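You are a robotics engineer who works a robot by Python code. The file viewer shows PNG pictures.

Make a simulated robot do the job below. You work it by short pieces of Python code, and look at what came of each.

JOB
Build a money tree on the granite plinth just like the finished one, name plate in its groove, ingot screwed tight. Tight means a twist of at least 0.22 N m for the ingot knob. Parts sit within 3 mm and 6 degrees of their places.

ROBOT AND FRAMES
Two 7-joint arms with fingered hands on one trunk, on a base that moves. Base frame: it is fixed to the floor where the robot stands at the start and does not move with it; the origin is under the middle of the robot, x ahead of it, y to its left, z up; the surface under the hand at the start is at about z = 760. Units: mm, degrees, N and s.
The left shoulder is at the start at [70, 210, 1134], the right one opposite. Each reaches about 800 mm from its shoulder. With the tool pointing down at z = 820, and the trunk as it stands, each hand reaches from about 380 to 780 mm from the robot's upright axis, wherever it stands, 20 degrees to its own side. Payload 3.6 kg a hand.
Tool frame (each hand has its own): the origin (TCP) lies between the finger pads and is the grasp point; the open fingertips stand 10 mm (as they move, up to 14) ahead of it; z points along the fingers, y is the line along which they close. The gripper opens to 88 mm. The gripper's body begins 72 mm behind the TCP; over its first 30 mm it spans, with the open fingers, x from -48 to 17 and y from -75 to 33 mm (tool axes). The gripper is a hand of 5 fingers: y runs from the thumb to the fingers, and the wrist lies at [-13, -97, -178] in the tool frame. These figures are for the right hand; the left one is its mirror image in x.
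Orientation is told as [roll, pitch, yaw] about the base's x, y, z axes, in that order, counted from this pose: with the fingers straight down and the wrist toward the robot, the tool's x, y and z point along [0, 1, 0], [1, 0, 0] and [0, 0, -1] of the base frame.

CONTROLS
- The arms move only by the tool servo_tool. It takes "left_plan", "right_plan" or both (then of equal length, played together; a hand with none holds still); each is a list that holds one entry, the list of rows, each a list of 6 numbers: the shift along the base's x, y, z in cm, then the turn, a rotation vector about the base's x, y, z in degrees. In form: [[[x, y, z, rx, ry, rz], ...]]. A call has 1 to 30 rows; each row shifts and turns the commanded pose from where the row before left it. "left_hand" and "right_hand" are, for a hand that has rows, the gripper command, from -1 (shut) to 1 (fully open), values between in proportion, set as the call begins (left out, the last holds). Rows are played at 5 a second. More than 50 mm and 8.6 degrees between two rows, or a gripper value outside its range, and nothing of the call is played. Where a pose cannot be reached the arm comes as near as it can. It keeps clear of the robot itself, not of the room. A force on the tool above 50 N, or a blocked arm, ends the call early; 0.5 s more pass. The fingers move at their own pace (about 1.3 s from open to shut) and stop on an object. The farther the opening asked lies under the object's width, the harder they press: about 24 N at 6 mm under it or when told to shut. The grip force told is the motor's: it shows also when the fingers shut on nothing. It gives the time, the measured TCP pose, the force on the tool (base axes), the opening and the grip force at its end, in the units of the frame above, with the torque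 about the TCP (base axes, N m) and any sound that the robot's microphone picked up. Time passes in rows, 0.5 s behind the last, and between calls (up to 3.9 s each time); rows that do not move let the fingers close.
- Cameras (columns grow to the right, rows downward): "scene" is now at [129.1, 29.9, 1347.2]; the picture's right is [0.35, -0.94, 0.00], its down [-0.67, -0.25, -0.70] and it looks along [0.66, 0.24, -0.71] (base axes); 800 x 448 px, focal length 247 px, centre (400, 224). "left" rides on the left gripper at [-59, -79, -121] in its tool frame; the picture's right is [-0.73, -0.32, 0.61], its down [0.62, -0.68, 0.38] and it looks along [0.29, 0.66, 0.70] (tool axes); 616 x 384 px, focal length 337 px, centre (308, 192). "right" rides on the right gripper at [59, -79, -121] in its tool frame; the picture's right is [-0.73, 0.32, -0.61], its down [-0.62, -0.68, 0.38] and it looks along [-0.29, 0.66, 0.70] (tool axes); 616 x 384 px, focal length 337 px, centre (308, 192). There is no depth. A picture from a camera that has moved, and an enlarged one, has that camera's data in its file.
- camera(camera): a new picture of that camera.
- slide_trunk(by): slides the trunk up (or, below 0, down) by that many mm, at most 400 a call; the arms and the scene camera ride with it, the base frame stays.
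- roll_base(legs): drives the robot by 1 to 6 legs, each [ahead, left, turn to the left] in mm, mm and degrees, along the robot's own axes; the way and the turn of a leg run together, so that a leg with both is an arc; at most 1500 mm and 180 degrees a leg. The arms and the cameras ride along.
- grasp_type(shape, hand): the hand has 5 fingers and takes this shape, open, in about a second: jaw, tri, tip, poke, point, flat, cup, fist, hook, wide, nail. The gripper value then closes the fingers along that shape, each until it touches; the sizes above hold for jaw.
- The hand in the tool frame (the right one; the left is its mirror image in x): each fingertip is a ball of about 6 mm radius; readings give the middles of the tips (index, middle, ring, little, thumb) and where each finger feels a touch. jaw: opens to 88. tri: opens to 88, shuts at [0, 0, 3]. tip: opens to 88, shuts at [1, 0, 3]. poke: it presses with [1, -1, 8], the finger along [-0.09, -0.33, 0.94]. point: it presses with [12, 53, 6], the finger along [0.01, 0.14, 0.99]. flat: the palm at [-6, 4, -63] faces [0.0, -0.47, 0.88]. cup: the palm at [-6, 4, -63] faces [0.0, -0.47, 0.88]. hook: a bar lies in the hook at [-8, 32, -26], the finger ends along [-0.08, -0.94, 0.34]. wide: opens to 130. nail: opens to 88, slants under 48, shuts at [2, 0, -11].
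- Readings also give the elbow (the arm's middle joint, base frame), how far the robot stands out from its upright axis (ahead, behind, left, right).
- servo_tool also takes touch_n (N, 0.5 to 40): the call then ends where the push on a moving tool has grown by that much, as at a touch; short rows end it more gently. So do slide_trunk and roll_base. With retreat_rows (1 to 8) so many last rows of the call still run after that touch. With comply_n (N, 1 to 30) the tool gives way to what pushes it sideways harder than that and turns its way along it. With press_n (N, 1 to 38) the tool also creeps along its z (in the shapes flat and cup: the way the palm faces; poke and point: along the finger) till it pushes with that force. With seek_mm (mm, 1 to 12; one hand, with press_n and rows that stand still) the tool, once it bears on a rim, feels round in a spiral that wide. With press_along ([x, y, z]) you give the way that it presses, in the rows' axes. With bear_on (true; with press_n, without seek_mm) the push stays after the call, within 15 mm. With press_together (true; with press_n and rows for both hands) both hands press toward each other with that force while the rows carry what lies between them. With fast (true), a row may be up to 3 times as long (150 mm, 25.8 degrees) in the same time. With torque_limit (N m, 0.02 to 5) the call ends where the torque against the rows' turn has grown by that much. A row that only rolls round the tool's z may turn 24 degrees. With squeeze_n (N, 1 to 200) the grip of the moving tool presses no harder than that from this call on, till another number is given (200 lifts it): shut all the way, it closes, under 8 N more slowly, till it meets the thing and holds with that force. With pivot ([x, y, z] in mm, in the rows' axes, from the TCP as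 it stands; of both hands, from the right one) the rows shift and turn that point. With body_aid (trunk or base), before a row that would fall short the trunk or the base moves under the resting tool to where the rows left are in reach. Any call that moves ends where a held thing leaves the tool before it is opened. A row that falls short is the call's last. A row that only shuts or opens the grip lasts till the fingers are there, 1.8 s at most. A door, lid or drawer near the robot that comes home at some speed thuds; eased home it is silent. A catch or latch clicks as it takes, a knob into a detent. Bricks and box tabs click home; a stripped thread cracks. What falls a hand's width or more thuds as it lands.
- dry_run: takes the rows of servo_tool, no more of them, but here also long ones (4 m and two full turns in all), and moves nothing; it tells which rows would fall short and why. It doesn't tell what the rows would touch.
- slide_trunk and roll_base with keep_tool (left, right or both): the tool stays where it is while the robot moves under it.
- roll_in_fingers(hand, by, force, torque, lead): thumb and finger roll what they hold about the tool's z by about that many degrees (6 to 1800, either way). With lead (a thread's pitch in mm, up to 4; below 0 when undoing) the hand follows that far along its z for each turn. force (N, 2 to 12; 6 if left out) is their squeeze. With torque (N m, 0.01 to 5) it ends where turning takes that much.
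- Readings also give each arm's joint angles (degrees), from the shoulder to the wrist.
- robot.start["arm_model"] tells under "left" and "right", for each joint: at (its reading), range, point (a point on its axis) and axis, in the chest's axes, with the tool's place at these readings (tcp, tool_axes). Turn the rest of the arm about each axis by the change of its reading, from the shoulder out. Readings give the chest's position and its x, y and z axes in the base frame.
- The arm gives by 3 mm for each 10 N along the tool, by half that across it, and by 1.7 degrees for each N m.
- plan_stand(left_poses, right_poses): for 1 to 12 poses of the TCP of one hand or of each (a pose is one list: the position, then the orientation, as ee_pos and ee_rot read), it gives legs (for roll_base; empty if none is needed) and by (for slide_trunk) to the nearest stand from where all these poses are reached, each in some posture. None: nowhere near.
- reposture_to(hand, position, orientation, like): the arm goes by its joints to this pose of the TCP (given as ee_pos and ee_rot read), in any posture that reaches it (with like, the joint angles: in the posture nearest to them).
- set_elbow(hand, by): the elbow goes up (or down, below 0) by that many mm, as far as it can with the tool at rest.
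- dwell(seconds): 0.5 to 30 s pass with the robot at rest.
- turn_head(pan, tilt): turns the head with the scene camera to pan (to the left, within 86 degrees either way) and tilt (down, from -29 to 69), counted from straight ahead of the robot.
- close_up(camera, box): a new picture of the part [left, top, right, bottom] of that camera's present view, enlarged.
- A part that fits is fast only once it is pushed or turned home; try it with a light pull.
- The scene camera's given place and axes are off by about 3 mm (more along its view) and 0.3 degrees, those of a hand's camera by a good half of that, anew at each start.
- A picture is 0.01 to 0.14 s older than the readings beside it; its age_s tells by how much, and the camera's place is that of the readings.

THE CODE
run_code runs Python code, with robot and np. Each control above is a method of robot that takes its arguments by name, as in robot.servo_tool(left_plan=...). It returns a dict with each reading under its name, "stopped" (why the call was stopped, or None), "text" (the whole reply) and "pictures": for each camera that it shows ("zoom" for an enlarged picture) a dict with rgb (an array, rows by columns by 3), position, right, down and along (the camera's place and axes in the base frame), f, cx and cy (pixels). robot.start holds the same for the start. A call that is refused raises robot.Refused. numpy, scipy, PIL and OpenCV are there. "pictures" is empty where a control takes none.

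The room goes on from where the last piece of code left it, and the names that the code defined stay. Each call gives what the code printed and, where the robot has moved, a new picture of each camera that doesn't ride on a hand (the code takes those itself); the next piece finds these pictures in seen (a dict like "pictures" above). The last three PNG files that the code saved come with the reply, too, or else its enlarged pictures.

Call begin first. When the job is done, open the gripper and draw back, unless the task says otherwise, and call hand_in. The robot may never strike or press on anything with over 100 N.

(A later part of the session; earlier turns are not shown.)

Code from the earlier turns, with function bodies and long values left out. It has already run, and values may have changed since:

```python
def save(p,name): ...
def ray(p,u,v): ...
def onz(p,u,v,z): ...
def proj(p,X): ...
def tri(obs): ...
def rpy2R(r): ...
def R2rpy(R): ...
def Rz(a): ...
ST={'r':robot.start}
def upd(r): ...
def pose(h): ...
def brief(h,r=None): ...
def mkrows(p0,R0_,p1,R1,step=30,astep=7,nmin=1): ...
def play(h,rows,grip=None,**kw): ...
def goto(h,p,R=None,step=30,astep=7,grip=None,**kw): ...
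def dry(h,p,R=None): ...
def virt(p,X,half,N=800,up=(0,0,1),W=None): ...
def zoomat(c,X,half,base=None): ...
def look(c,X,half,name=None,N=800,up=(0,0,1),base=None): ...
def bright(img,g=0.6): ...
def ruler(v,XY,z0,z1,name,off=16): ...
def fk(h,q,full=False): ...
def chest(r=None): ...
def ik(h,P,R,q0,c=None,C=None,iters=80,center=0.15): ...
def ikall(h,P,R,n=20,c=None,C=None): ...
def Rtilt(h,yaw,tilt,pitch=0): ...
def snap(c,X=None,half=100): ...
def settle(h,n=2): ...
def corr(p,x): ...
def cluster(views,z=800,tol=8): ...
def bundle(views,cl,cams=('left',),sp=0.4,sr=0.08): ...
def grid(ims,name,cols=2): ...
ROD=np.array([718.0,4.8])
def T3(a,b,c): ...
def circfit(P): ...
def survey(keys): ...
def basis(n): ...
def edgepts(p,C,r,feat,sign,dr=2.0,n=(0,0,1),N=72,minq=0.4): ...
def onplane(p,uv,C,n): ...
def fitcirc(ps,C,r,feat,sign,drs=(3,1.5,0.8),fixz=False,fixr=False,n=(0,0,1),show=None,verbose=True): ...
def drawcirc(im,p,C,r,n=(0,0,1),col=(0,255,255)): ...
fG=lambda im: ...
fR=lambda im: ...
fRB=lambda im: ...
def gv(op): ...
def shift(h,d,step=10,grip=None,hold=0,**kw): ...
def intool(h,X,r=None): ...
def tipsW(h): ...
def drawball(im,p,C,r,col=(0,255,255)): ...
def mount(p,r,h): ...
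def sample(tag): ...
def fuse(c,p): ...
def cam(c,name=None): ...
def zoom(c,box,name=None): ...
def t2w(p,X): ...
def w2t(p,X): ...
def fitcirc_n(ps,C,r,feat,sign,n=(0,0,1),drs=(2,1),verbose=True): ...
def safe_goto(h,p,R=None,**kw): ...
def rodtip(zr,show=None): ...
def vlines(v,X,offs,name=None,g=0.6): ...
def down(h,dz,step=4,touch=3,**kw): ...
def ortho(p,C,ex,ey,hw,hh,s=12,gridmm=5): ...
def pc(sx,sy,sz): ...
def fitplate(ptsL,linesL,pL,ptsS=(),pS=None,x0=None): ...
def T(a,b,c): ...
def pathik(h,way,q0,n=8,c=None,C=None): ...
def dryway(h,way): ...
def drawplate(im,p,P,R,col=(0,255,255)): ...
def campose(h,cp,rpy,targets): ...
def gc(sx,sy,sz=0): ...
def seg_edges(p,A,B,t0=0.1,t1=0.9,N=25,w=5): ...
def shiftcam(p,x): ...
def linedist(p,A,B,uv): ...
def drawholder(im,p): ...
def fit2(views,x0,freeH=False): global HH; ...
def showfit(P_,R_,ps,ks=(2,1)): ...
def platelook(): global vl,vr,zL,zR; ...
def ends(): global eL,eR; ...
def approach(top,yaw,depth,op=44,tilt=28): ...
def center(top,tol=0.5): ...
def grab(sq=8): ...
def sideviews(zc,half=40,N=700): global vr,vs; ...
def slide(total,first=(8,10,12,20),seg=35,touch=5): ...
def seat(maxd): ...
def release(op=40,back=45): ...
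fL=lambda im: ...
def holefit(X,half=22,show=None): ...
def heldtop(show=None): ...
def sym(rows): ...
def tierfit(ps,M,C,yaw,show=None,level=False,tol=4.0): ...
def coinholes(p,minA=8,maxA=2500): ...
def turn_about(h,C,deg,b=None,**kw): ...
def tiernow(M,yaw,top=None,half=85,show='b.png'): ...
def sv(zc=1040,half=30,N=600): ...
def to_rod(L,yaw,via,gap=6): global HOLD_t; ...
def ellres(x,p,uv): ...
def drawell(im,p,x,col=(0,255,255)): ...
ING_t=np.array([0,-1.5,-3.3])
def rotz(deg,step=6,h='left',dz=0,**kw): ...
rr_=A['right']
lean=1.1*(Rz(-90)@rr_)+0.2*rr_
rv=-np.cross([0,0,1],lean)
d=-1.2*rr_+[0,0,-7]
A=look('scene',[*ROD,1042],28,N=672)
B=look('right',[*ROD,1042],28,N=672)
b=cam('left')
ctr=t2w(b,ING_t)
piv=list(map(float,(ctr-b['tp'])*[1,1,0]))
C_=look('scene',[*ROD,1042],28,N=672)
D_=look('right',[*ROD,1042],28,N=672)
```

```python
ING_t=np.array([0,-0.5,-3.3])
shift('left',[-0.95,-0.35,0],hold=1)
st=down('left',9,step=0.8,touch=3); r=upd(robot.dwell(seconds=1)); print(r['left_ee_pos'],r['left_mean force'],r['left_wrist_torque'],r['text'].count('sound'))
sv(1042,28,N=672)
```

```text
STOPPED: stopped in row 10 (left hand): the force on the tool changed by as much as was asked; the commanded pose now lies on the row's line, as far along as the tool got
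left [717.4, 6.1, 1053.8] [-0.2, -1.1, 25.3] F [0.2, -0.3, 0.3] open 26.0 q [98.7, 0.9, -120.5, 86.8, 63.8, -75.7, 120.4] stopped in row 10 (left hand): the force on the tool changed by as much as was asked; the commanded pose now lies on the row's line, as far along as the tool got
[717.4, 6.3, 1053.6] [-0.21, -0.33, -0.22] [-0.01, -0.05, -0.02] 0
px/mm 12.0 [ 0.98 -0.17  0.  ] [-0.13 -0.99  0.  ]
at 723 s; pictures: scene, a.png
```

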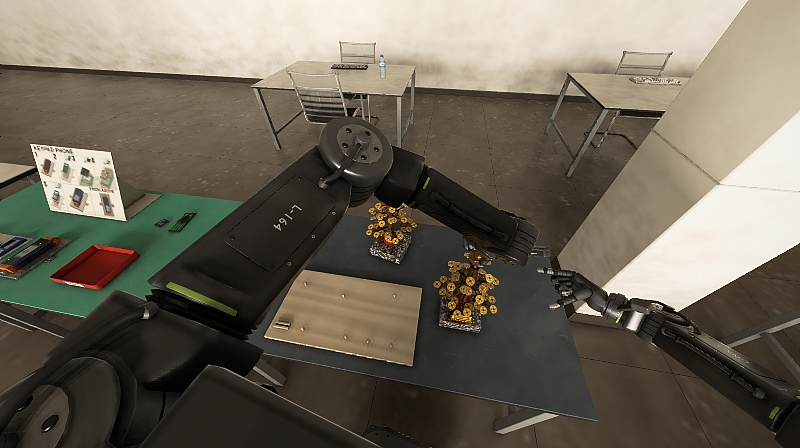

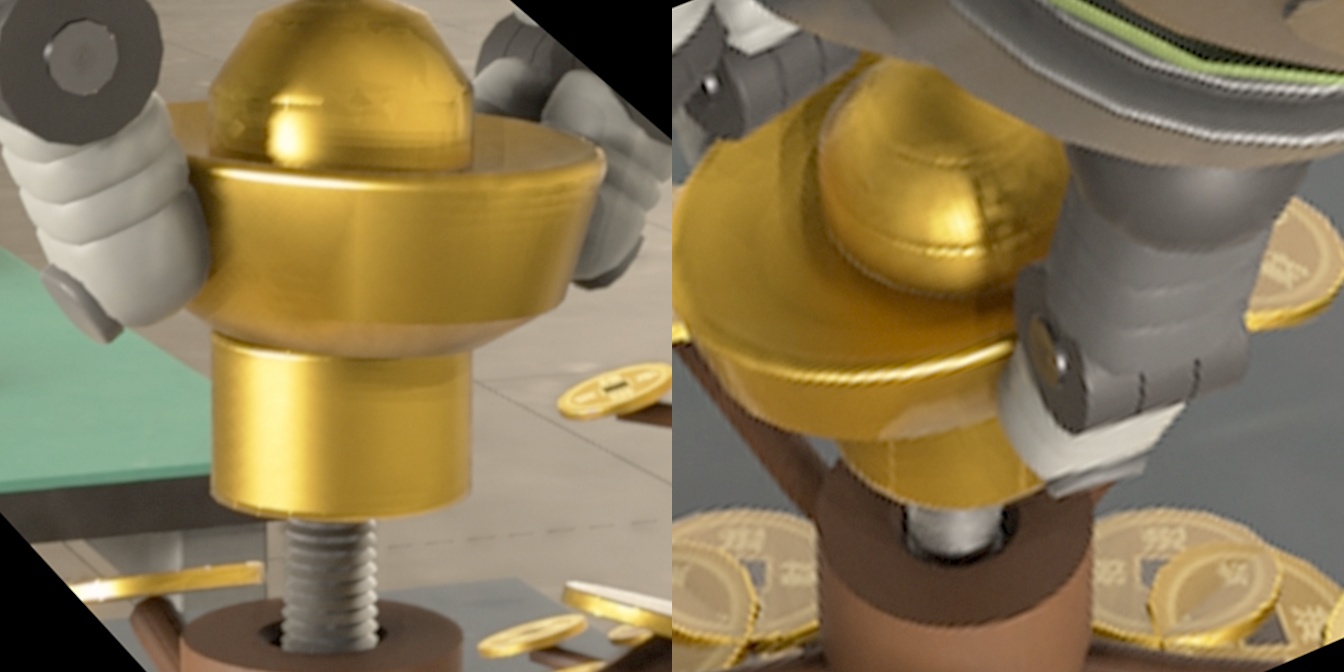

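```python
shift('left',[-0.9,0.1,0],hold=2)
st=down('left',5,step=0.6,touch=3); r=upd(robot.dwell(seconds=1)); print(r['left_ee_pos'],r['left_mean force'],r['left_wrist_torque'])
sv(1042,28,N=672)
```

```text
left [717.0, 5.9, 1049.4] [-0.2, -1.1, 25.3] F [0.52, 0.25, -0.57] open 26.0 q [98.1, 0.8, -120.8, 86.9, 63.2, -75.7, 121.0] None
[717.0, 5.9, 1049.4] [0.11, 0.18, -0.38] [0.02, -0.01, -0.04]
px/mm 12.0 [ 0.98 -0.17  0.  ] [-0.13 -0.99  0.  ]
at 727 s; pictures: scene, a.png
```

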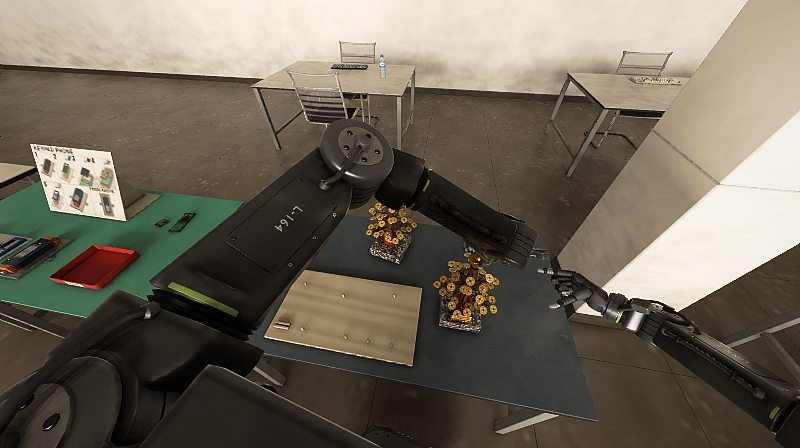

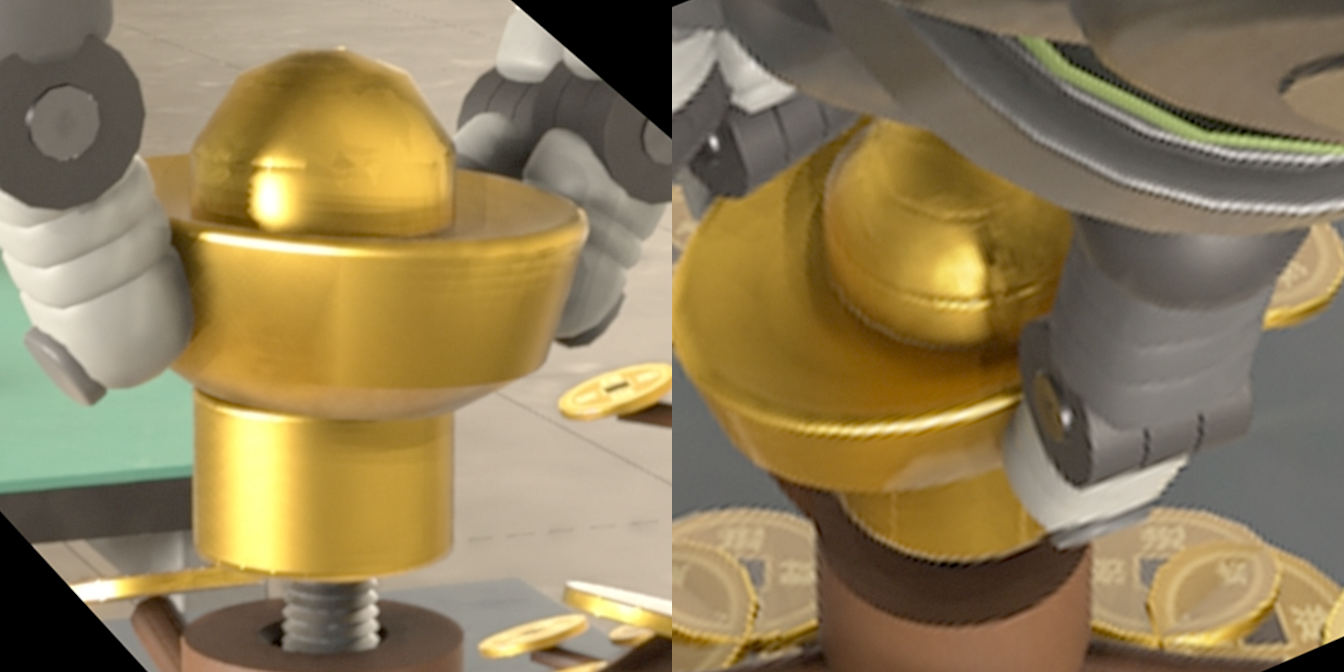

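```python
shift('left',[0.4,0.1,0],hold=1)
st=down('left',7,step=0.6,touch=3); r=upd(robot.dwell(seconds=1)); print(r['left_ee_pos'],r['left_mean force'],r['left_wrist_torque'])
sv(1042,28,N=672)
```

```text
STOPPED: stopped in row 7 (left hand): the force on the tool changed by as much as was asked; the commanded pose now lies on the row's line, as far along as the tool got
left [717.0, 6.6, 1046.0] [-0.2, -1.1, 25.3] F [0.0, 2.5, -4.1] open 26.0 q [97.7, 0.7, -120.9, 86.5, 62.9, -75.7, 120.9] stopped in row 7 (left hand): the force on the tool changed by as much as was asked; the commanded pose now lies on the row's line, as far along as the tool got
[717.1, 6.5, 1046.1] [-0.34, 2.29, -2.8] [0.03, 0.02, -0.01]
px/mm 12.0 [ 0.98 -0.17  0.  ] [-0.14 -0.99  0.  ]
at 730 s; pictures: scene, a.png
```

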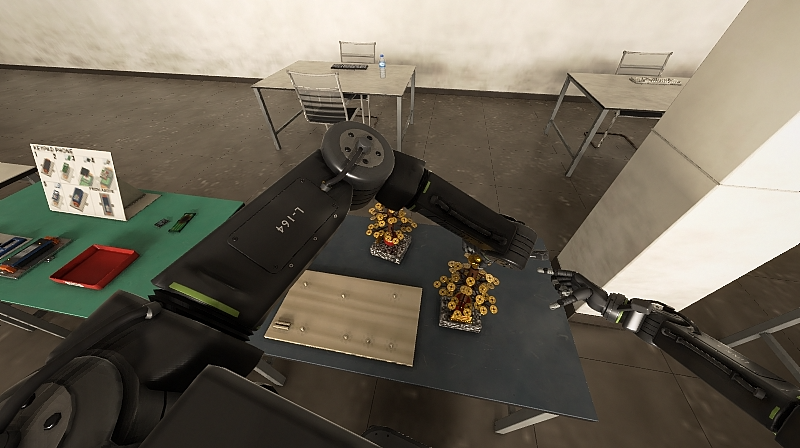

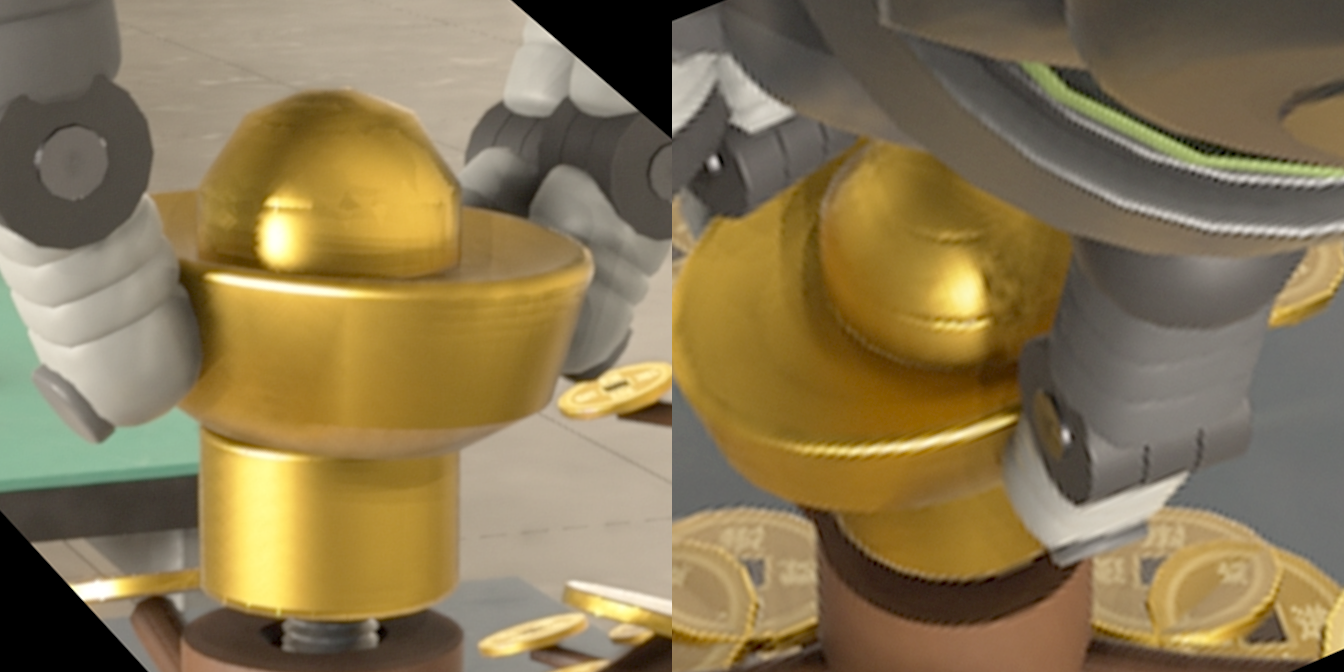

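```python
shift('left',[0,0.5,-0.5],hold=3); print(ST['r']['left_mean force'])
PITCH=1.25; TURNED=0
def tq(n=5):
    T=[];F=[]
    for i in range(n):
        r=upd(robot.dwell(seconds=0.5)); T.append(r['left_wrist_torque']); F.append(r['left_mean force'])
    return np.mean(T,0),np.mean(F,0)
def pivnow():
    p,R=pose('left'); return list(map(float,(R@ING_t)*[1,1,0]))
def stroke(deg,lim=0.12,piece=45,step=5):
    global TURNED
    n=int(np.ceil(deg/piece))
    for i in range(n):
        y0=ST['r']['left_ee_rot'][2]
        r=rotz(-deg/n,step=step,dz=-PITCH*deg/n/360,pivot=pivnow(),torque_limit=lim); st=r['stopped']
        T,F=tq(2); r=ST['r']; TURNED+=y0-r['left_ee_rot'][2]
        print('yaw',r['left_ee_rot'][2],'pos',r['left_ee_pos'],'F',F,'T',T,'open',r['left_opening'],'tot %.0f'%TURNED)
        if st: return st
        if np.linalg.norm(F)>1.5: shift('left',np.clip(F*0.2,-0.6,0.6))
print(tq())
st=stroke(135)
sv(1042,28,N=672)
```

```text
[1.2, 2.72, -1.48]
(array([ 0.02,  0.01, -0.01]), array([ 1.3 ,  2.76, -1.73]))
yaw -19.9 pos [717.3, 6.2, 1045.5] F [ 3.7   0.6  -1.09] T [ 0.   -0.01  0.06] open 26.0 tot 45
yaw -64.6 pos [717.3, 4.8, 1045.2] F [-0.24 -1.75 -3.71] T [-0.01  0.01  0.04] open 26.0 tot 90
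yaw -109.9 pos [716.6, 5.6, 1045.7] F [ 0.53 -2.13 -1.27] T [0.01 0.02 0.01] open 26.4 tot 135
px/mm 12.0 [ 0.98 -0.17  0.  ] [-0.13 -0.99  0.  ]
at 745 s; pictures: scene, a.png
```

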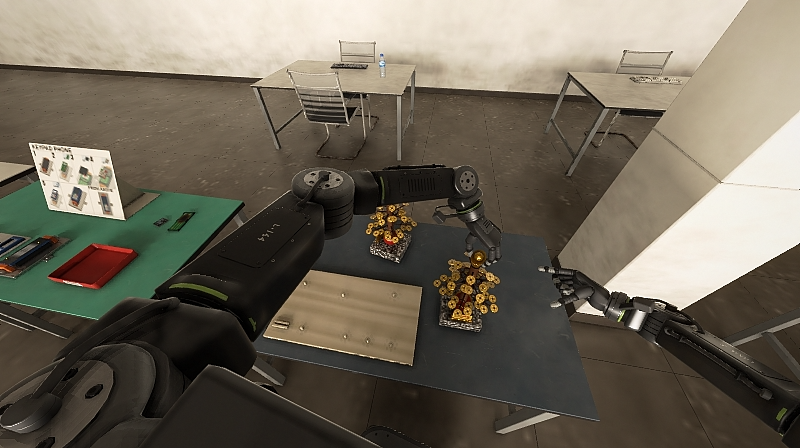

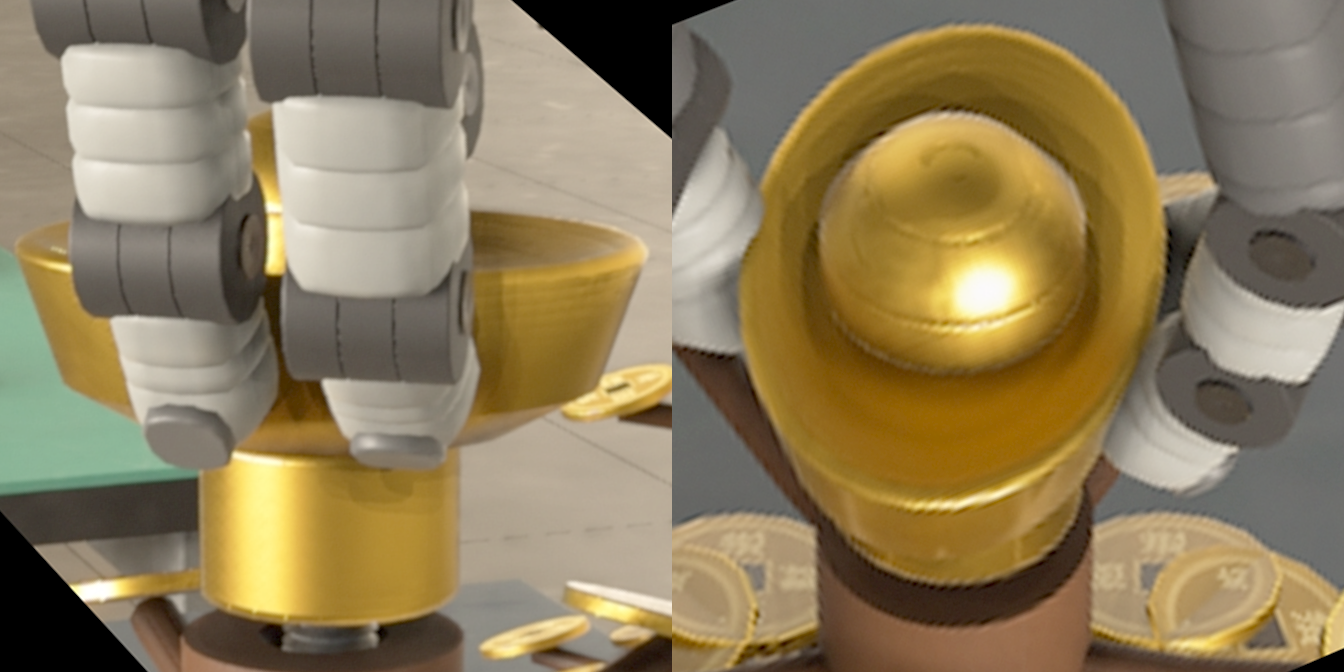

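```python
def dryrot(seq):
    rows=[]
    for a in seq:
        n=int(np.ceil(abs(a)/20)); rows+=[[0,0,0,0,0,a/n]]*n
    return robot.dry_run(left_plan=[rows])['text'].split('\n')[0][:260]
for seq in ([-20],[-25],[-30],[-25,180],[-20,180],[-25,180,-180],[-15,180,-180]): print(seq,dryrot(seq))
brief('left')
```

```text
[-20] every row is in reach
[-25] every row is in reach
[-30] left hand would fall short: row 2 (row 2: joint 5, 6 at its end (1 is at the shoulder); short by 1.0 mm and 6.0 degrees; no clear posture reaches the last pose from here; it does with the base 100.0 mm ahead and 0.0 to the left; it does with the tool turned by
[-25, 180] left hand would fall short: row 7 (row 7: joint 3 at its end (1 is at the shoulder); short by 0.0 mm and 19.0 degrees; another posture of the arm reaches the last pose; with body_aid the robot looks for a place from which the rows are in reach)
[-20, 180] every row is in reach
[-25, 180, -180] left hand would fall short: row 7 (row 7: joint 3 at its end (1 is at the shoulder); short by 0.0 mm and 19.0 degrees; no clear posture reaches the last pose from here; it does with the base 100.0 mm ahead and 0.0 to the left; it does with the tool turned by [
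[-15, 180, -180] every row is in reach
left pos [716.7, 5.6, 1045.6] rot [-0.3, -1.7, -109.9] F [0.2, -1.2, -2.2] T [0.0, 0.01, 0.01] open 26.4 grip 10.6 q [81.1, 12.5, -96.1, 58.2, 124.9, -64.8, -76.0] stop None
at 745 s; pictures: scene
```

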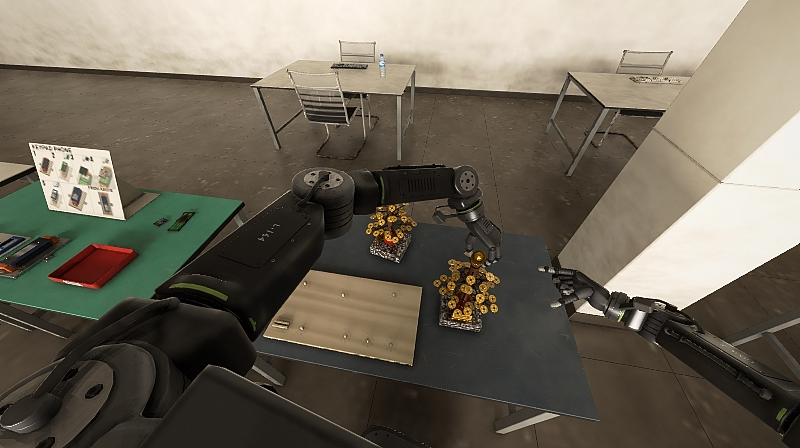

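```python
st=stroke(15)
print(st)
r=play('left',[[0.]*6]*6,grip=gv(70)); print(r['left_opening'],r.get('left_touch'),r['left_fingertips']); brief('left')
sv(1042,40,N=640)
```

```text
yaw -124.8 pos [716.5, 5.4, 1045.6] F [-1.07 -1.01 -0.56] T [0.01 0.02 0.04] open 24.5 tot 150
None
72.4 None [[-7.3, 40.5, 4.5], [8.4, 41.1, 2.9], [21.4, -5.6, -46.4], [30.9, -6.9, -52.1], [-0.1, -42.4, 3.3]]
left pos [716.2, 5.5, 1045.7] rot [-0.2, -1.4, -124.8] F [0.3, 0.0, 0.1] T [0.03, -0.02, 0.02] open 72.4 grip 0.1 q [80.1, 5.2, -93.8, 44.9, 125.3, -78.5, -92.1] stop None
px/mm 8.0 [ 0.98 -0.17  0.  ] [-0.13 -0.99  0.  ]
at 750 s; pictures: scene, a.png
```

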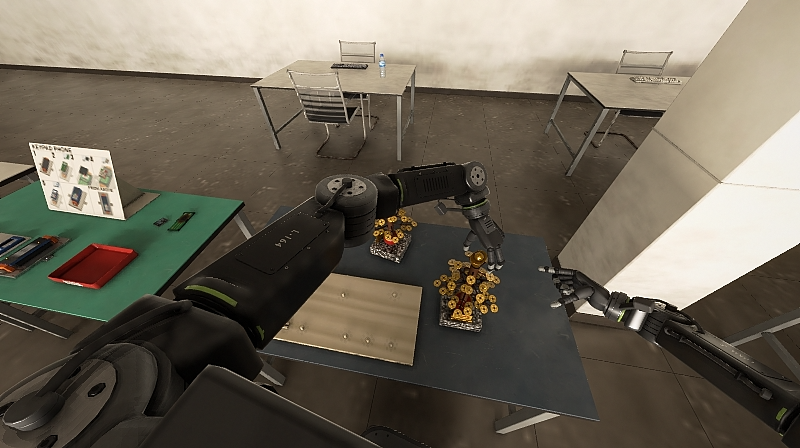

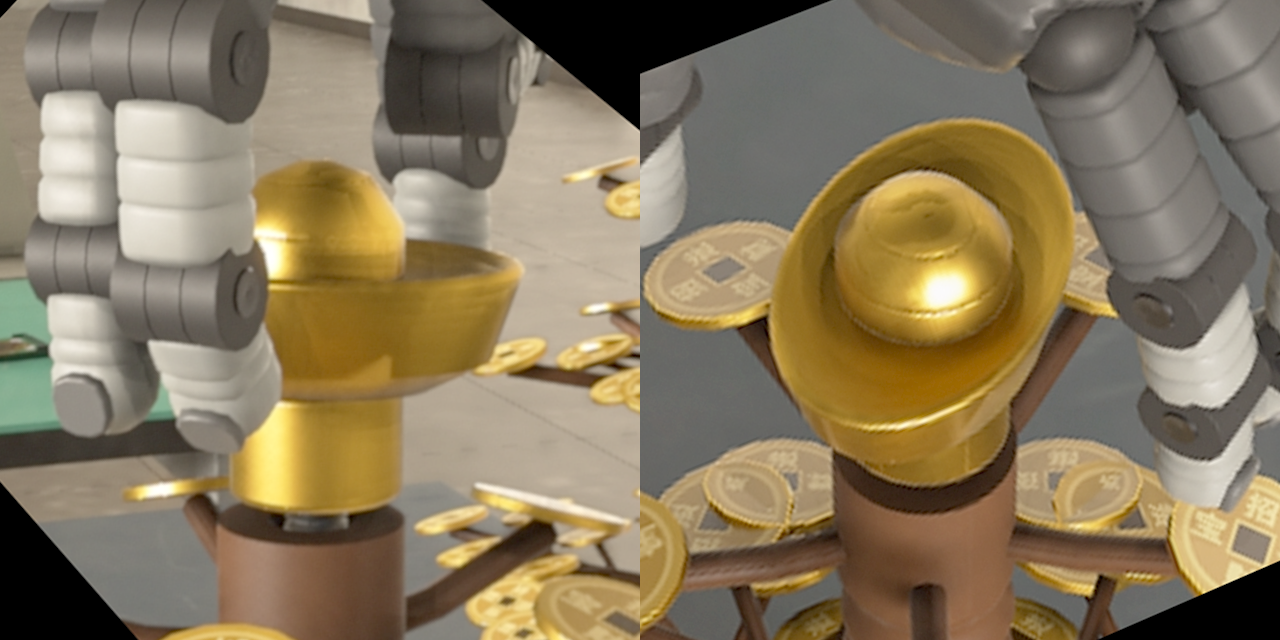

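```python
print(dryrot([180,-180]))
r=rotz(180,step=8,touch_n=4); settle('left'); brief('left')
sv(1042,40,N=640)
```

```text
every row is in reach
left pos [715.9, 4.2, 1045.7] rot [0.0, -1.3, 55.3] F [0.0, 1.0, 0.6] T [-0.01, 0.04, -0.01] open 72.4 grip 0.1 q [101.6, -13.3, -130.8, 69.7, 89.1, -80.9, 136.5] stop None
px/mm 8.0 [ 0.98 -0.17  0.  ] [-0.13 -0.99  0.  ]
at 756 s; pictures: scene, a.png
```

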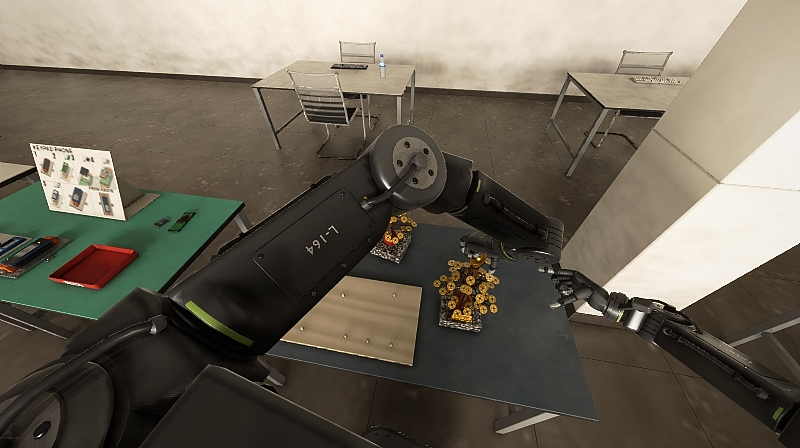

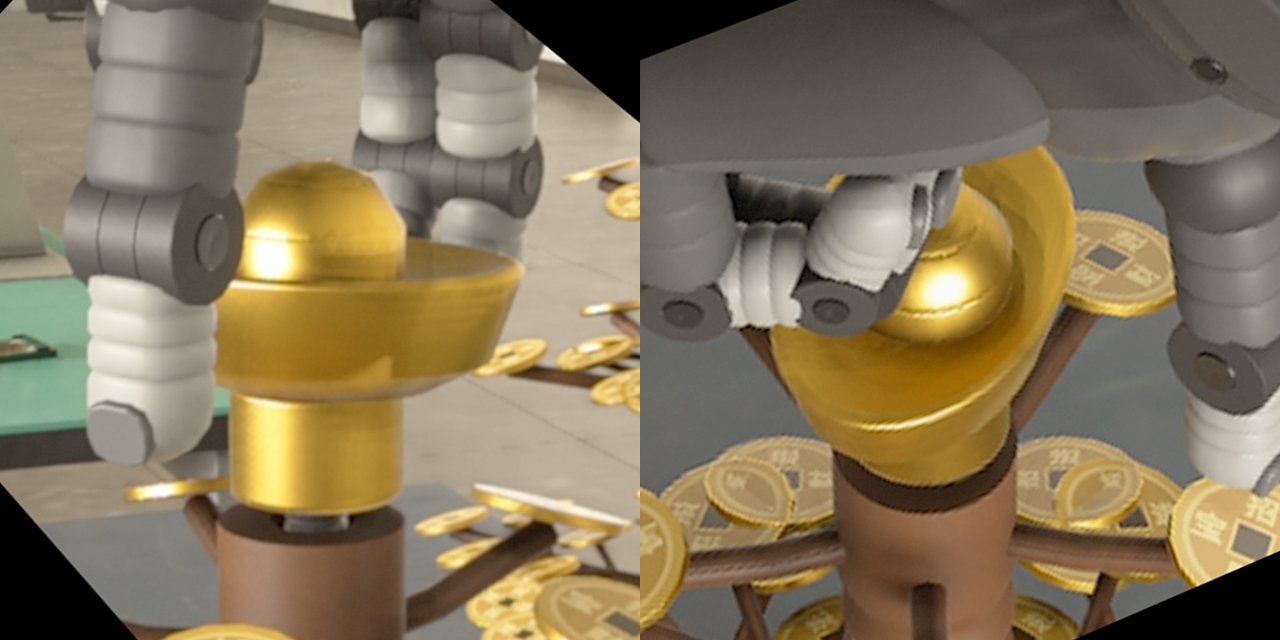

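```python
shift('left',[0.9,1.1,0]); settle('left')
print('free',tq(3))
r=grab(9); print(tq(2))
sv(1042,40,N=640)
```

```text
free (array([0.02, 0.  , 0.01]), array([ 0.06, -0.08, -0.11]))
left pos [716.3, 6.2, 1044.0] rot [0.0, -1.3, 55.3] F [0.9, 0.5, -0.3] T [0.01, 0.0, 0.02] open 27.1 grip 9.0 q [101.7, -13.1, -130.9, 69.9, 89.0, -80.9, 136.5] stop None
[0.51, 0.42, -0.11] [-8.3, 18.5, 3.4] [0.3, -21.0, 1.9] [[-6.7, 15.1, 1.3], [6.3, 14.1, 2.4], None, None, [-0.4, -16.4, 0.8]]
(array([ 0.01,  0.  , -0.01]), array([ 0.97,  0.86, -0.04]))
px/mm 8.0 [ 0.98 -0.17  0.  ] [-0.13 -0.99  0.  ]
at 763 s; pictures: scene, a.png
```

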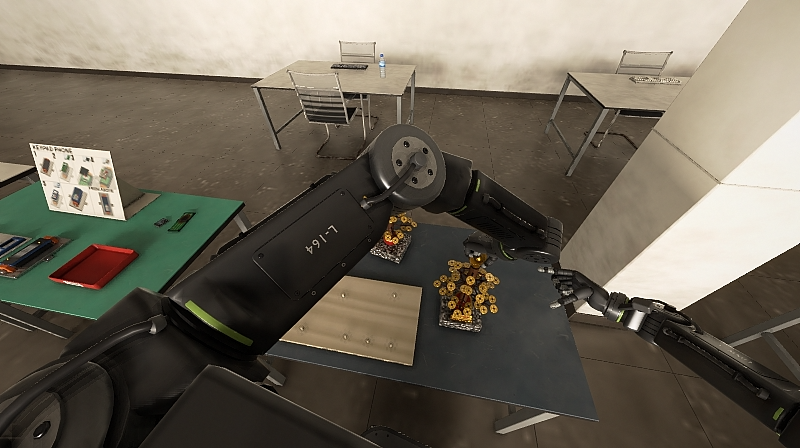

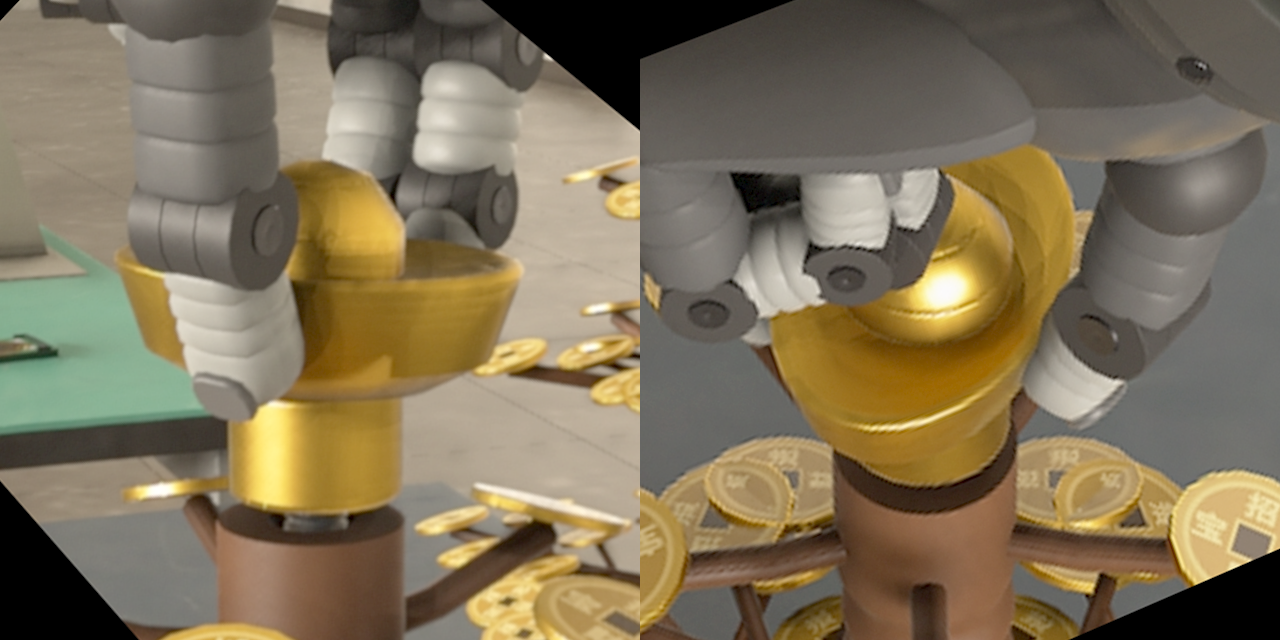

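```python
st=stroke(180); print(st)
sv(1042,40,N=640)
```

```text
yaw 10.4 pos [716.3, 5.9, 1044.0] F [ 2.23  0.54 -0.06] T [ 0.01 -0.02  0.04] open 26.1 tot 195
yaw -34.7 pos [718.9, 5.6, 1044.3] F [-2.21 -2.29  0.09] T [-0.01 -0.01  0.03] open 25.9 tot 240
yaw -79.7 pos [716.6, 4.8, 1044.5] F [-1.89 -2.46  0.21] T [0.01 0.04 0.07] open 25.5 tot 285
yaw -124.9 pos [715.7, 4.5, 1043.9] F [ 0.47  2.13 -0.97] T [0.03 0.   0.03] open 24.5 tot 330
None
px/mm 8.0 [ 0.98 -0.18  0.  ] [-0.14 -0.99  0.  ]
at 779 s; pictures: scene, a.png
```

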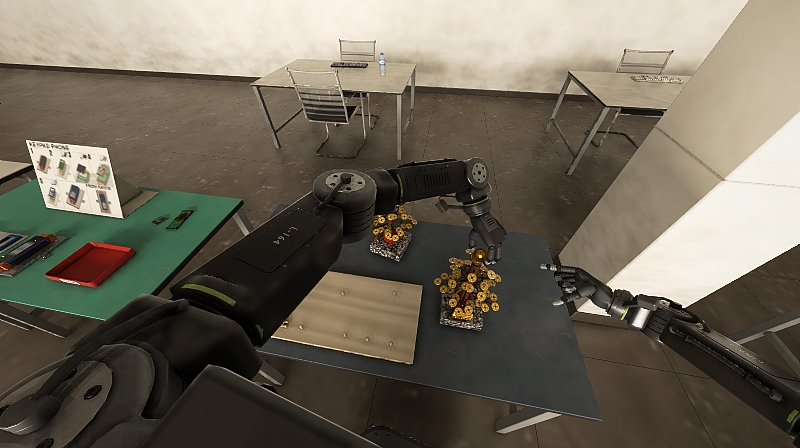

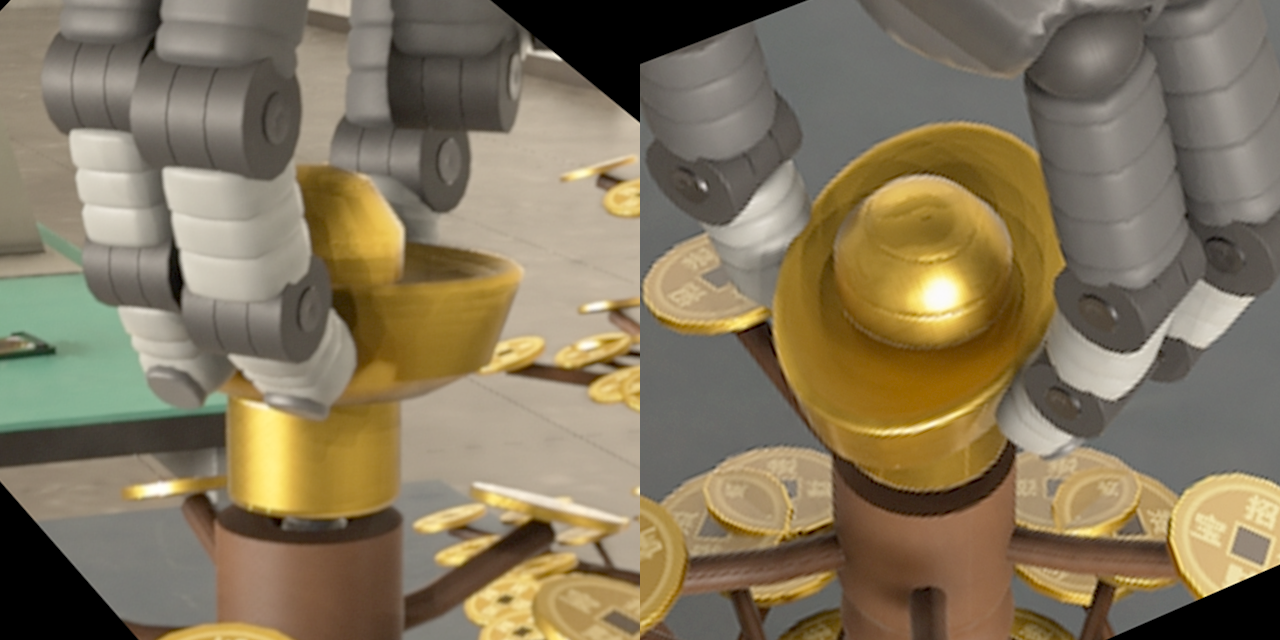

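```python
def back180(deg=180):
    r=play('left',[[0.]*6]*6,grip=gv(70)); assert not any(t is not None for t in (r.get('left_touch') or [])), r.get('left_touch')
    r=rotz(deg,step=8,touch_n=4); assert not r['stopped']; settle('left'); brief('left')
back180()
p,R=pose('left'); print(p)
shift('left',[0.9,1.3,0]); settle('left')
r=grab(9); print(tq(2))
sv(1042,40,N=640)
```

```text
left pos [717.2, 3.2, 1045.7] rot [-0.2, -1.5, 55.4] F [-1.0, 0.6, 0.4] T [-0.02, 0.02, 0.0] open 71.6 grip 0.2 q [103.6, -13.2, -130.6, 70.7, 90.4, -81.2, 136.4] stop None
[ 717.2    3.2 1045.7]
left pos [716.9, 5.9, 1044.1] rot [-0.3, -1.4, 55.3] F [1.3, 0.7, -0.8] T [-0.01, 0.02, 0.02] open 25.6 grip 9.0 q [103.6, -12.9, -130.7, 70.8, 90.2, -81.1, 136.3] stop None
[0.65, 0.99, 0.01] [-6.8, 18.0, 3.2] [0.4, -22.0, 1.4] [[-6.5, 13.3, 1.9], [5.9, 13.3, 3.1], None, None, [0.1, -17.0, 1.8]]
(array([ 0.01,  0.  , -0.03]), array([1.29, 1.63, 0.1 ]))
px/mm 8.0 [ 0.98 -0.17  0.  ] [-0.13 -0.99  0.  ]
at 794 s; pictures: scene, a.png
```

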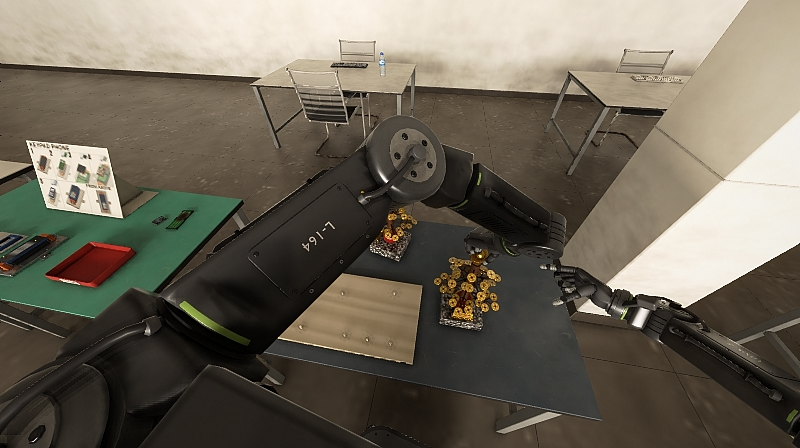

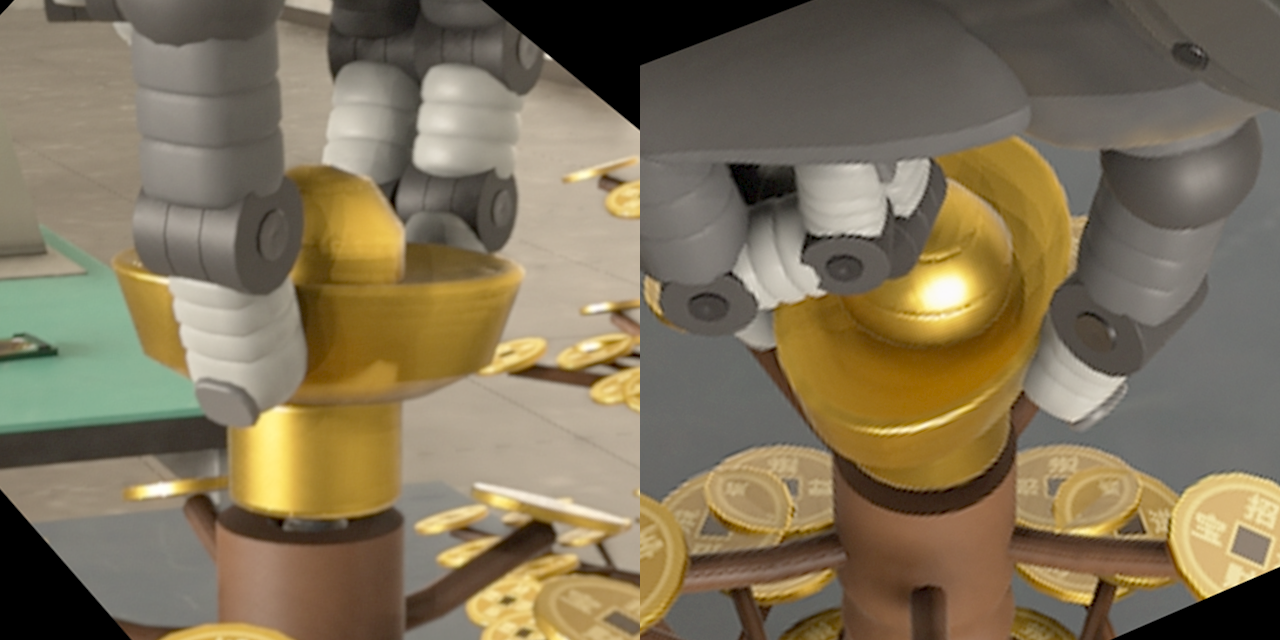

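```python
st=stroke(180); print(st)
if not st:
    back180()
    shift('left',[0.9,1.3,0]); settle('left')
    r=grab(9); T,F=tq(2); print(T,F)
    assert np.linalg.norm(F)<4
    st=stroke(180); print(st)
sv(1035,30,N=660)
```

```text
yaw 10.2 pos [717.9, 4.8, 1042.7] F [ 3.31 -0.35  0.12] T [-0.01 -0.01  0.06] open 25.2 tot 375
yaw -34.6 pos [717.9, 4.5, 1045.5] F [ 0.28 -1.42  0.08] T [-0.02 -0.01  0.05] open 23.2 tot 420
yaw -79.7 pos [716.5, 3.1, 1044.0] F [-1.92 -3.07 -0.16] T [-0.05 -0.01  0.02] open 22.5 tot 465
yaw -124.5 pos [715.5, 3.7, 1044.8] F [-1.72 -0.77 -0.01] T [-0.03  0.04  0.04] open 22.6 tot 510
None
left pos [715.1, 3.7, 1044.7] rot [-0.1, -1.2, 55.5] F [-0.1, -0.5, 0.3] T [0.0, 0.01, 0.0] open 70.2 grip 0.0 q [104.2, -13.4, -131.2, 70.8, 91.5, -80.8, 136.2] stop None
left pos [717.1, 5.0, 1043.0] rot [-0.1, -1.2, 55.5] F [-0.5, 1.9, 0.2] T [0.03, 0.0, -0.01] open 27.4 grip 5.9 q [104.1, -13.3, -131.2, 70.7, 91.4, -80.7, 136.1] stop None
[0.36, 0.77, -0.05] [-7.2, 19.8, 3.6] [0.1, -21.1, 1.6] [[-7.0, 16.1, 1.6], [5.7, 15.7, 3.2], None, None, [-0.5, -16.3, 0.5]]
[-0.01  0.01 -0.02] [ 0.58  1.5  -0.09]
yaw 10.4 pos [716.0, 4.8, 1042.9] F [0.03 1.32 0.  ] T [-0.01 -0.03  0.03] open 27.4 tot 555
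yaw -34.4 pos [716.8, 5.8, 1044.5] F [-0.64  1.25 -0.26] T [-0.02  0.04  0.03] open 27.0 tot 600
yaw -79.5 pos [716.2, 3.3, 1043.8] F [-1.53  1.08 -1.41] T [ 0.03 -0.01  0.01] open 25.7 tot 645
yaw -124.2 pos [716.2, 3.5, 1043.6] F [-2.3   1.89 -0.22] T [0.01 0.01 0.07] open 25.5 tot 690
None
px/mm 11.0 [ 0.98 -0.17  0.  ] [-0.14 -0.99  0.  ]
at 837 s; pictures: scene, a.png
```

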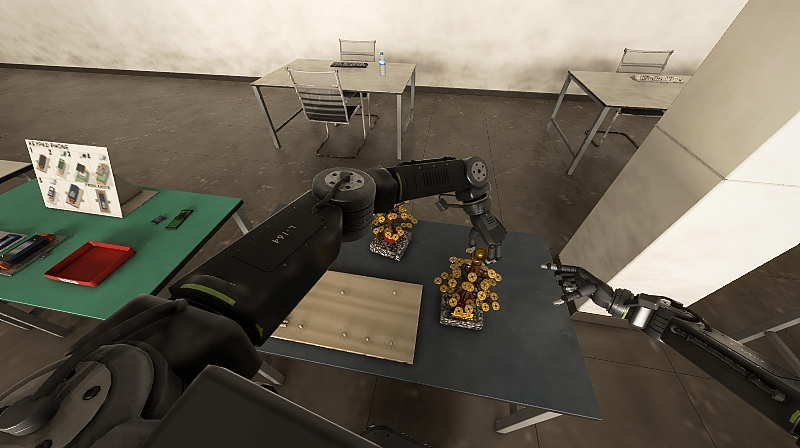

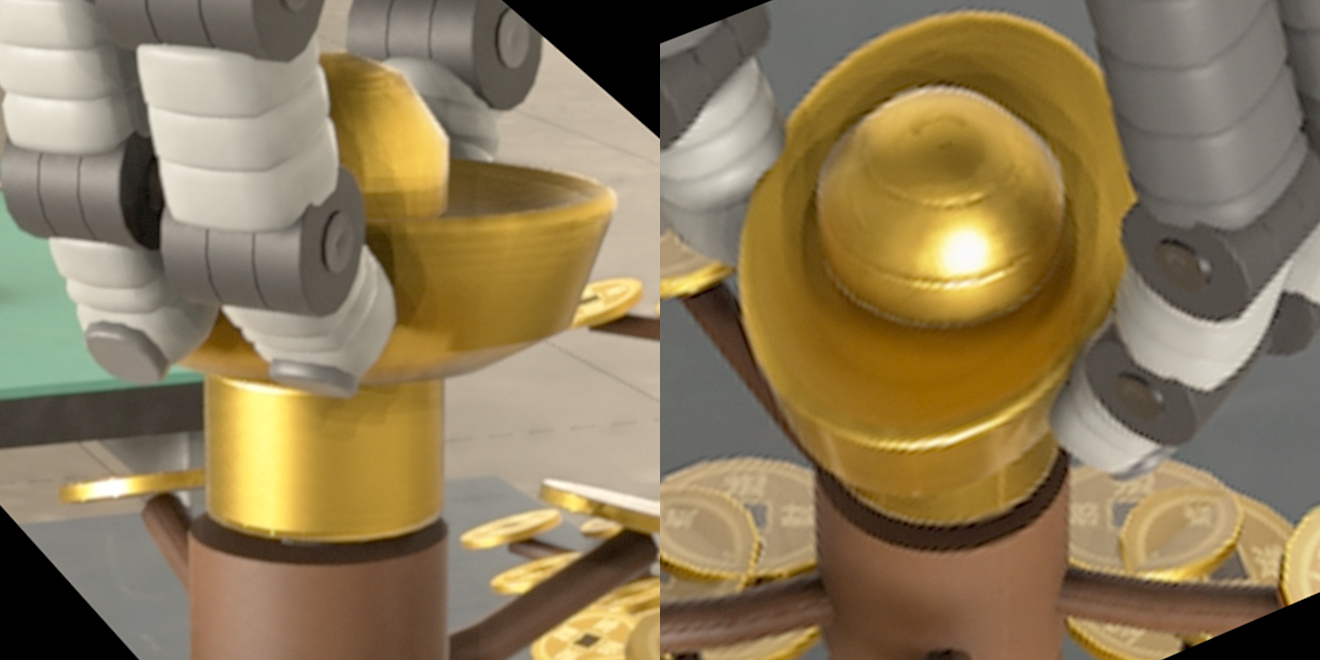

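```python
back180()
shift('left',[0.9,1.3,0]); settle('left')
r=grab(9); T,F=tq(2); print(T,F)
assert np.linalg.norm(F)<4
st=stroke(180); print(st)
sv(1025,30,N=660)
```

```text
left pos [715.6, 4.5, 1045.6] rot [-0.1, -1.1, 55.5] F [0.4, 0.1, 1.0] T [0.0, -0.01, 0.0] open 72.2 grip 0.1 q [103.7, -13.2, -131.0, 70.8, 91.0, -80.7, 136.3] stop None
left pos [716.5, 6.2, 1043.6] rot [0.0, -1.1, 55.5] F [-0.2, 1.6, -0.2] T [0.03, -0.03, 0.02] open 28.2 grip 9.2 q [103.7, -13.1, -131.1, 70.7, 90.9, -80.7, 136.3] stop None
[0.12, 0.66, -0.01] [-7.5, 20.2, 3.5] [-0.4, -21.1, 2.2] [[-7.1, 15.4, 2.0], [6.1, 14.2, 2.4], None, None, [0.2, -17.0, 1.5]]
[-0.01  0.    0.06] [ 0.03  1.75 -0.01]
yaw 10.6 pos [716.9, 6.1, 1043.5] F [ 2.42  0.91 -0.11] T [-0.02  0.01  0.04] open 27.6 tot 735
yaw -34.4 pos [717.1, 6.2, 1044.7] F [1.76 0.55 0.21] T [-0.01 -0.01  0.03] open 26.6 tot 780
yaw -79.3 pos [717.1, 4.2, 1043.9] F [ 0.28 -1.91 -0.12] T [-0.05 -0.01  0.04] open 26.6 tot 825
yaw -124.3 pos [716.7, 3.8, 1043.7] F [ 1.5  -0.2  -0.09] T [-0.04  0.01  0.01] open 27.2 tot 870
None
px/mm 11.0 [ 0.98 -0.17  0.  ] [-0.13 -0.99  0.  ]
at 867 s; pictures: scene, a.png
```

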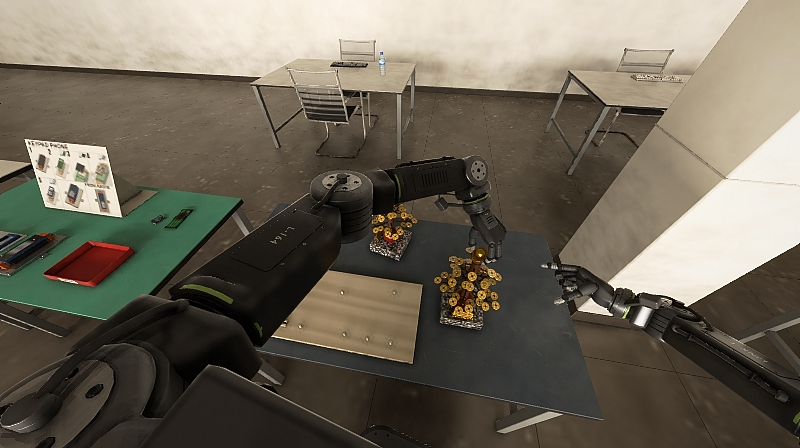

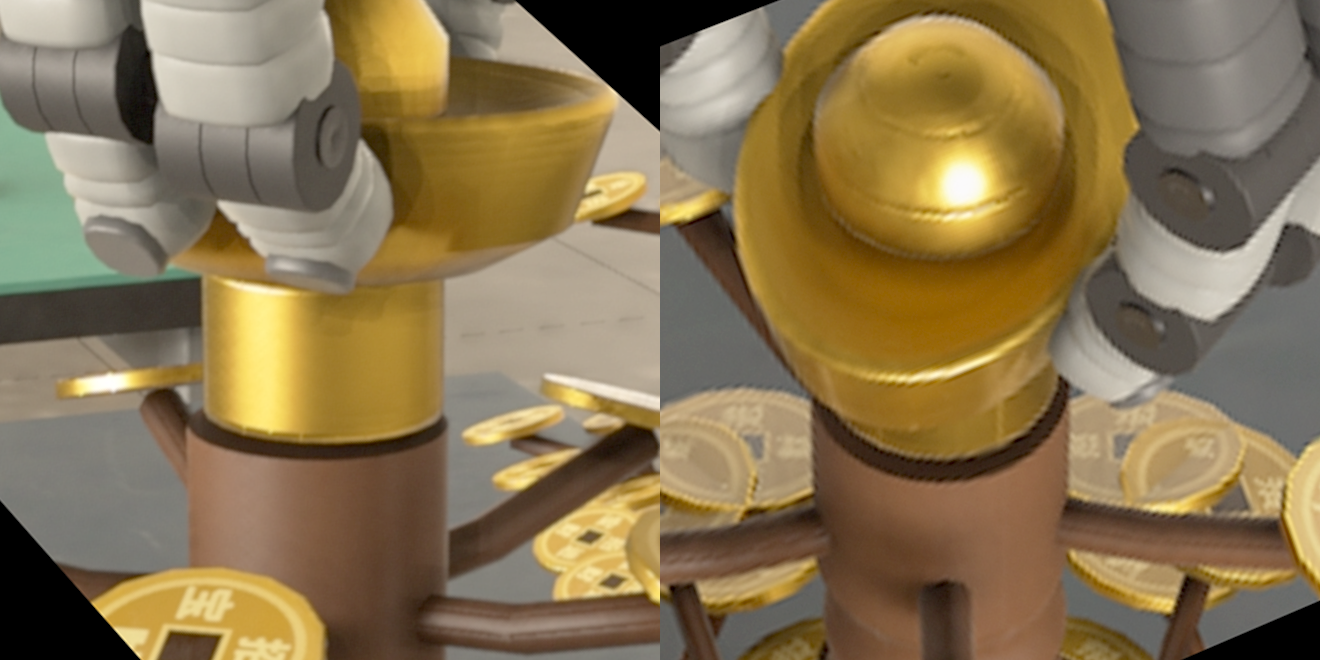

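```python
back180()
shift('left',[0.9,1.3,0]); settle('left')
REF0=look('scene',[*ROD,990],90,N=720); REF0r=look('right',[*ROD,990],70,N=720)
r=grab(12); T,F=tq(2); print(T,F)
assert np.linalg.norm(F)<4
st=stroke(90,lim=0.12,piece=30,step=4); print(st)
sv(1025,30,N=660)
```

```text
left pos [717.7, 4.7, 1044.6] rot [-0.1, -1.2, 55.6] F [0.5, -0.2, 0.4] T [-0.02, 0.0, 0.02] open 71.7 grip 0.0 q [105.2, -13.4, -131.3, 70.9, 92.4, -80.6, 135.8] stop None
left pos [718.2, 6.1, 1043.9] rot [-0.1, -1.2, 55.6] F [1.7, 2.0, -0.2] T [0.04, 0.02, 0.01] open 24.1 grip 11.8 q [105.0, -13.3, -131.5, 70.8, 92.3, -80.5, 135.7] stop None
[0.35, 1.07, 0.09] [-8.5, 18.2, 3.6] [-1.2, -22.0, 3.2] [[-6.9, 14.8, 2.8], [6.4, 13.5, 2.1], None, None, [0.1, -17.9, 0.9]]
[ 0.01 -0.01  0.  ] [1.05 1.86 0.18]
yaw 25.7 pos [718.1, 6.0, 1043.1] F [ 3.55 -0.6  -0.29] T [ 0.01 -0.03  0.03] open 24.2 tot 900
yaw -4.4 pos [718.1, 6.0, 1043.1] F [ 1.88 -3.56  0.01] T [-0.01 -0.01  0.02] open 23.4 tot 930
yaw -34.2 pos [718.3, 4.4, 1043.9] F [-2.93 -3.18 -0.01] T [0.   0.01 0.04] open 23.6 tot 959
None
px/mm 11.0 [ 0.98 -0.17  0.  ] [-0.13 -0.99  0.  ]
at 892 s; pictures: scene, a.png
```

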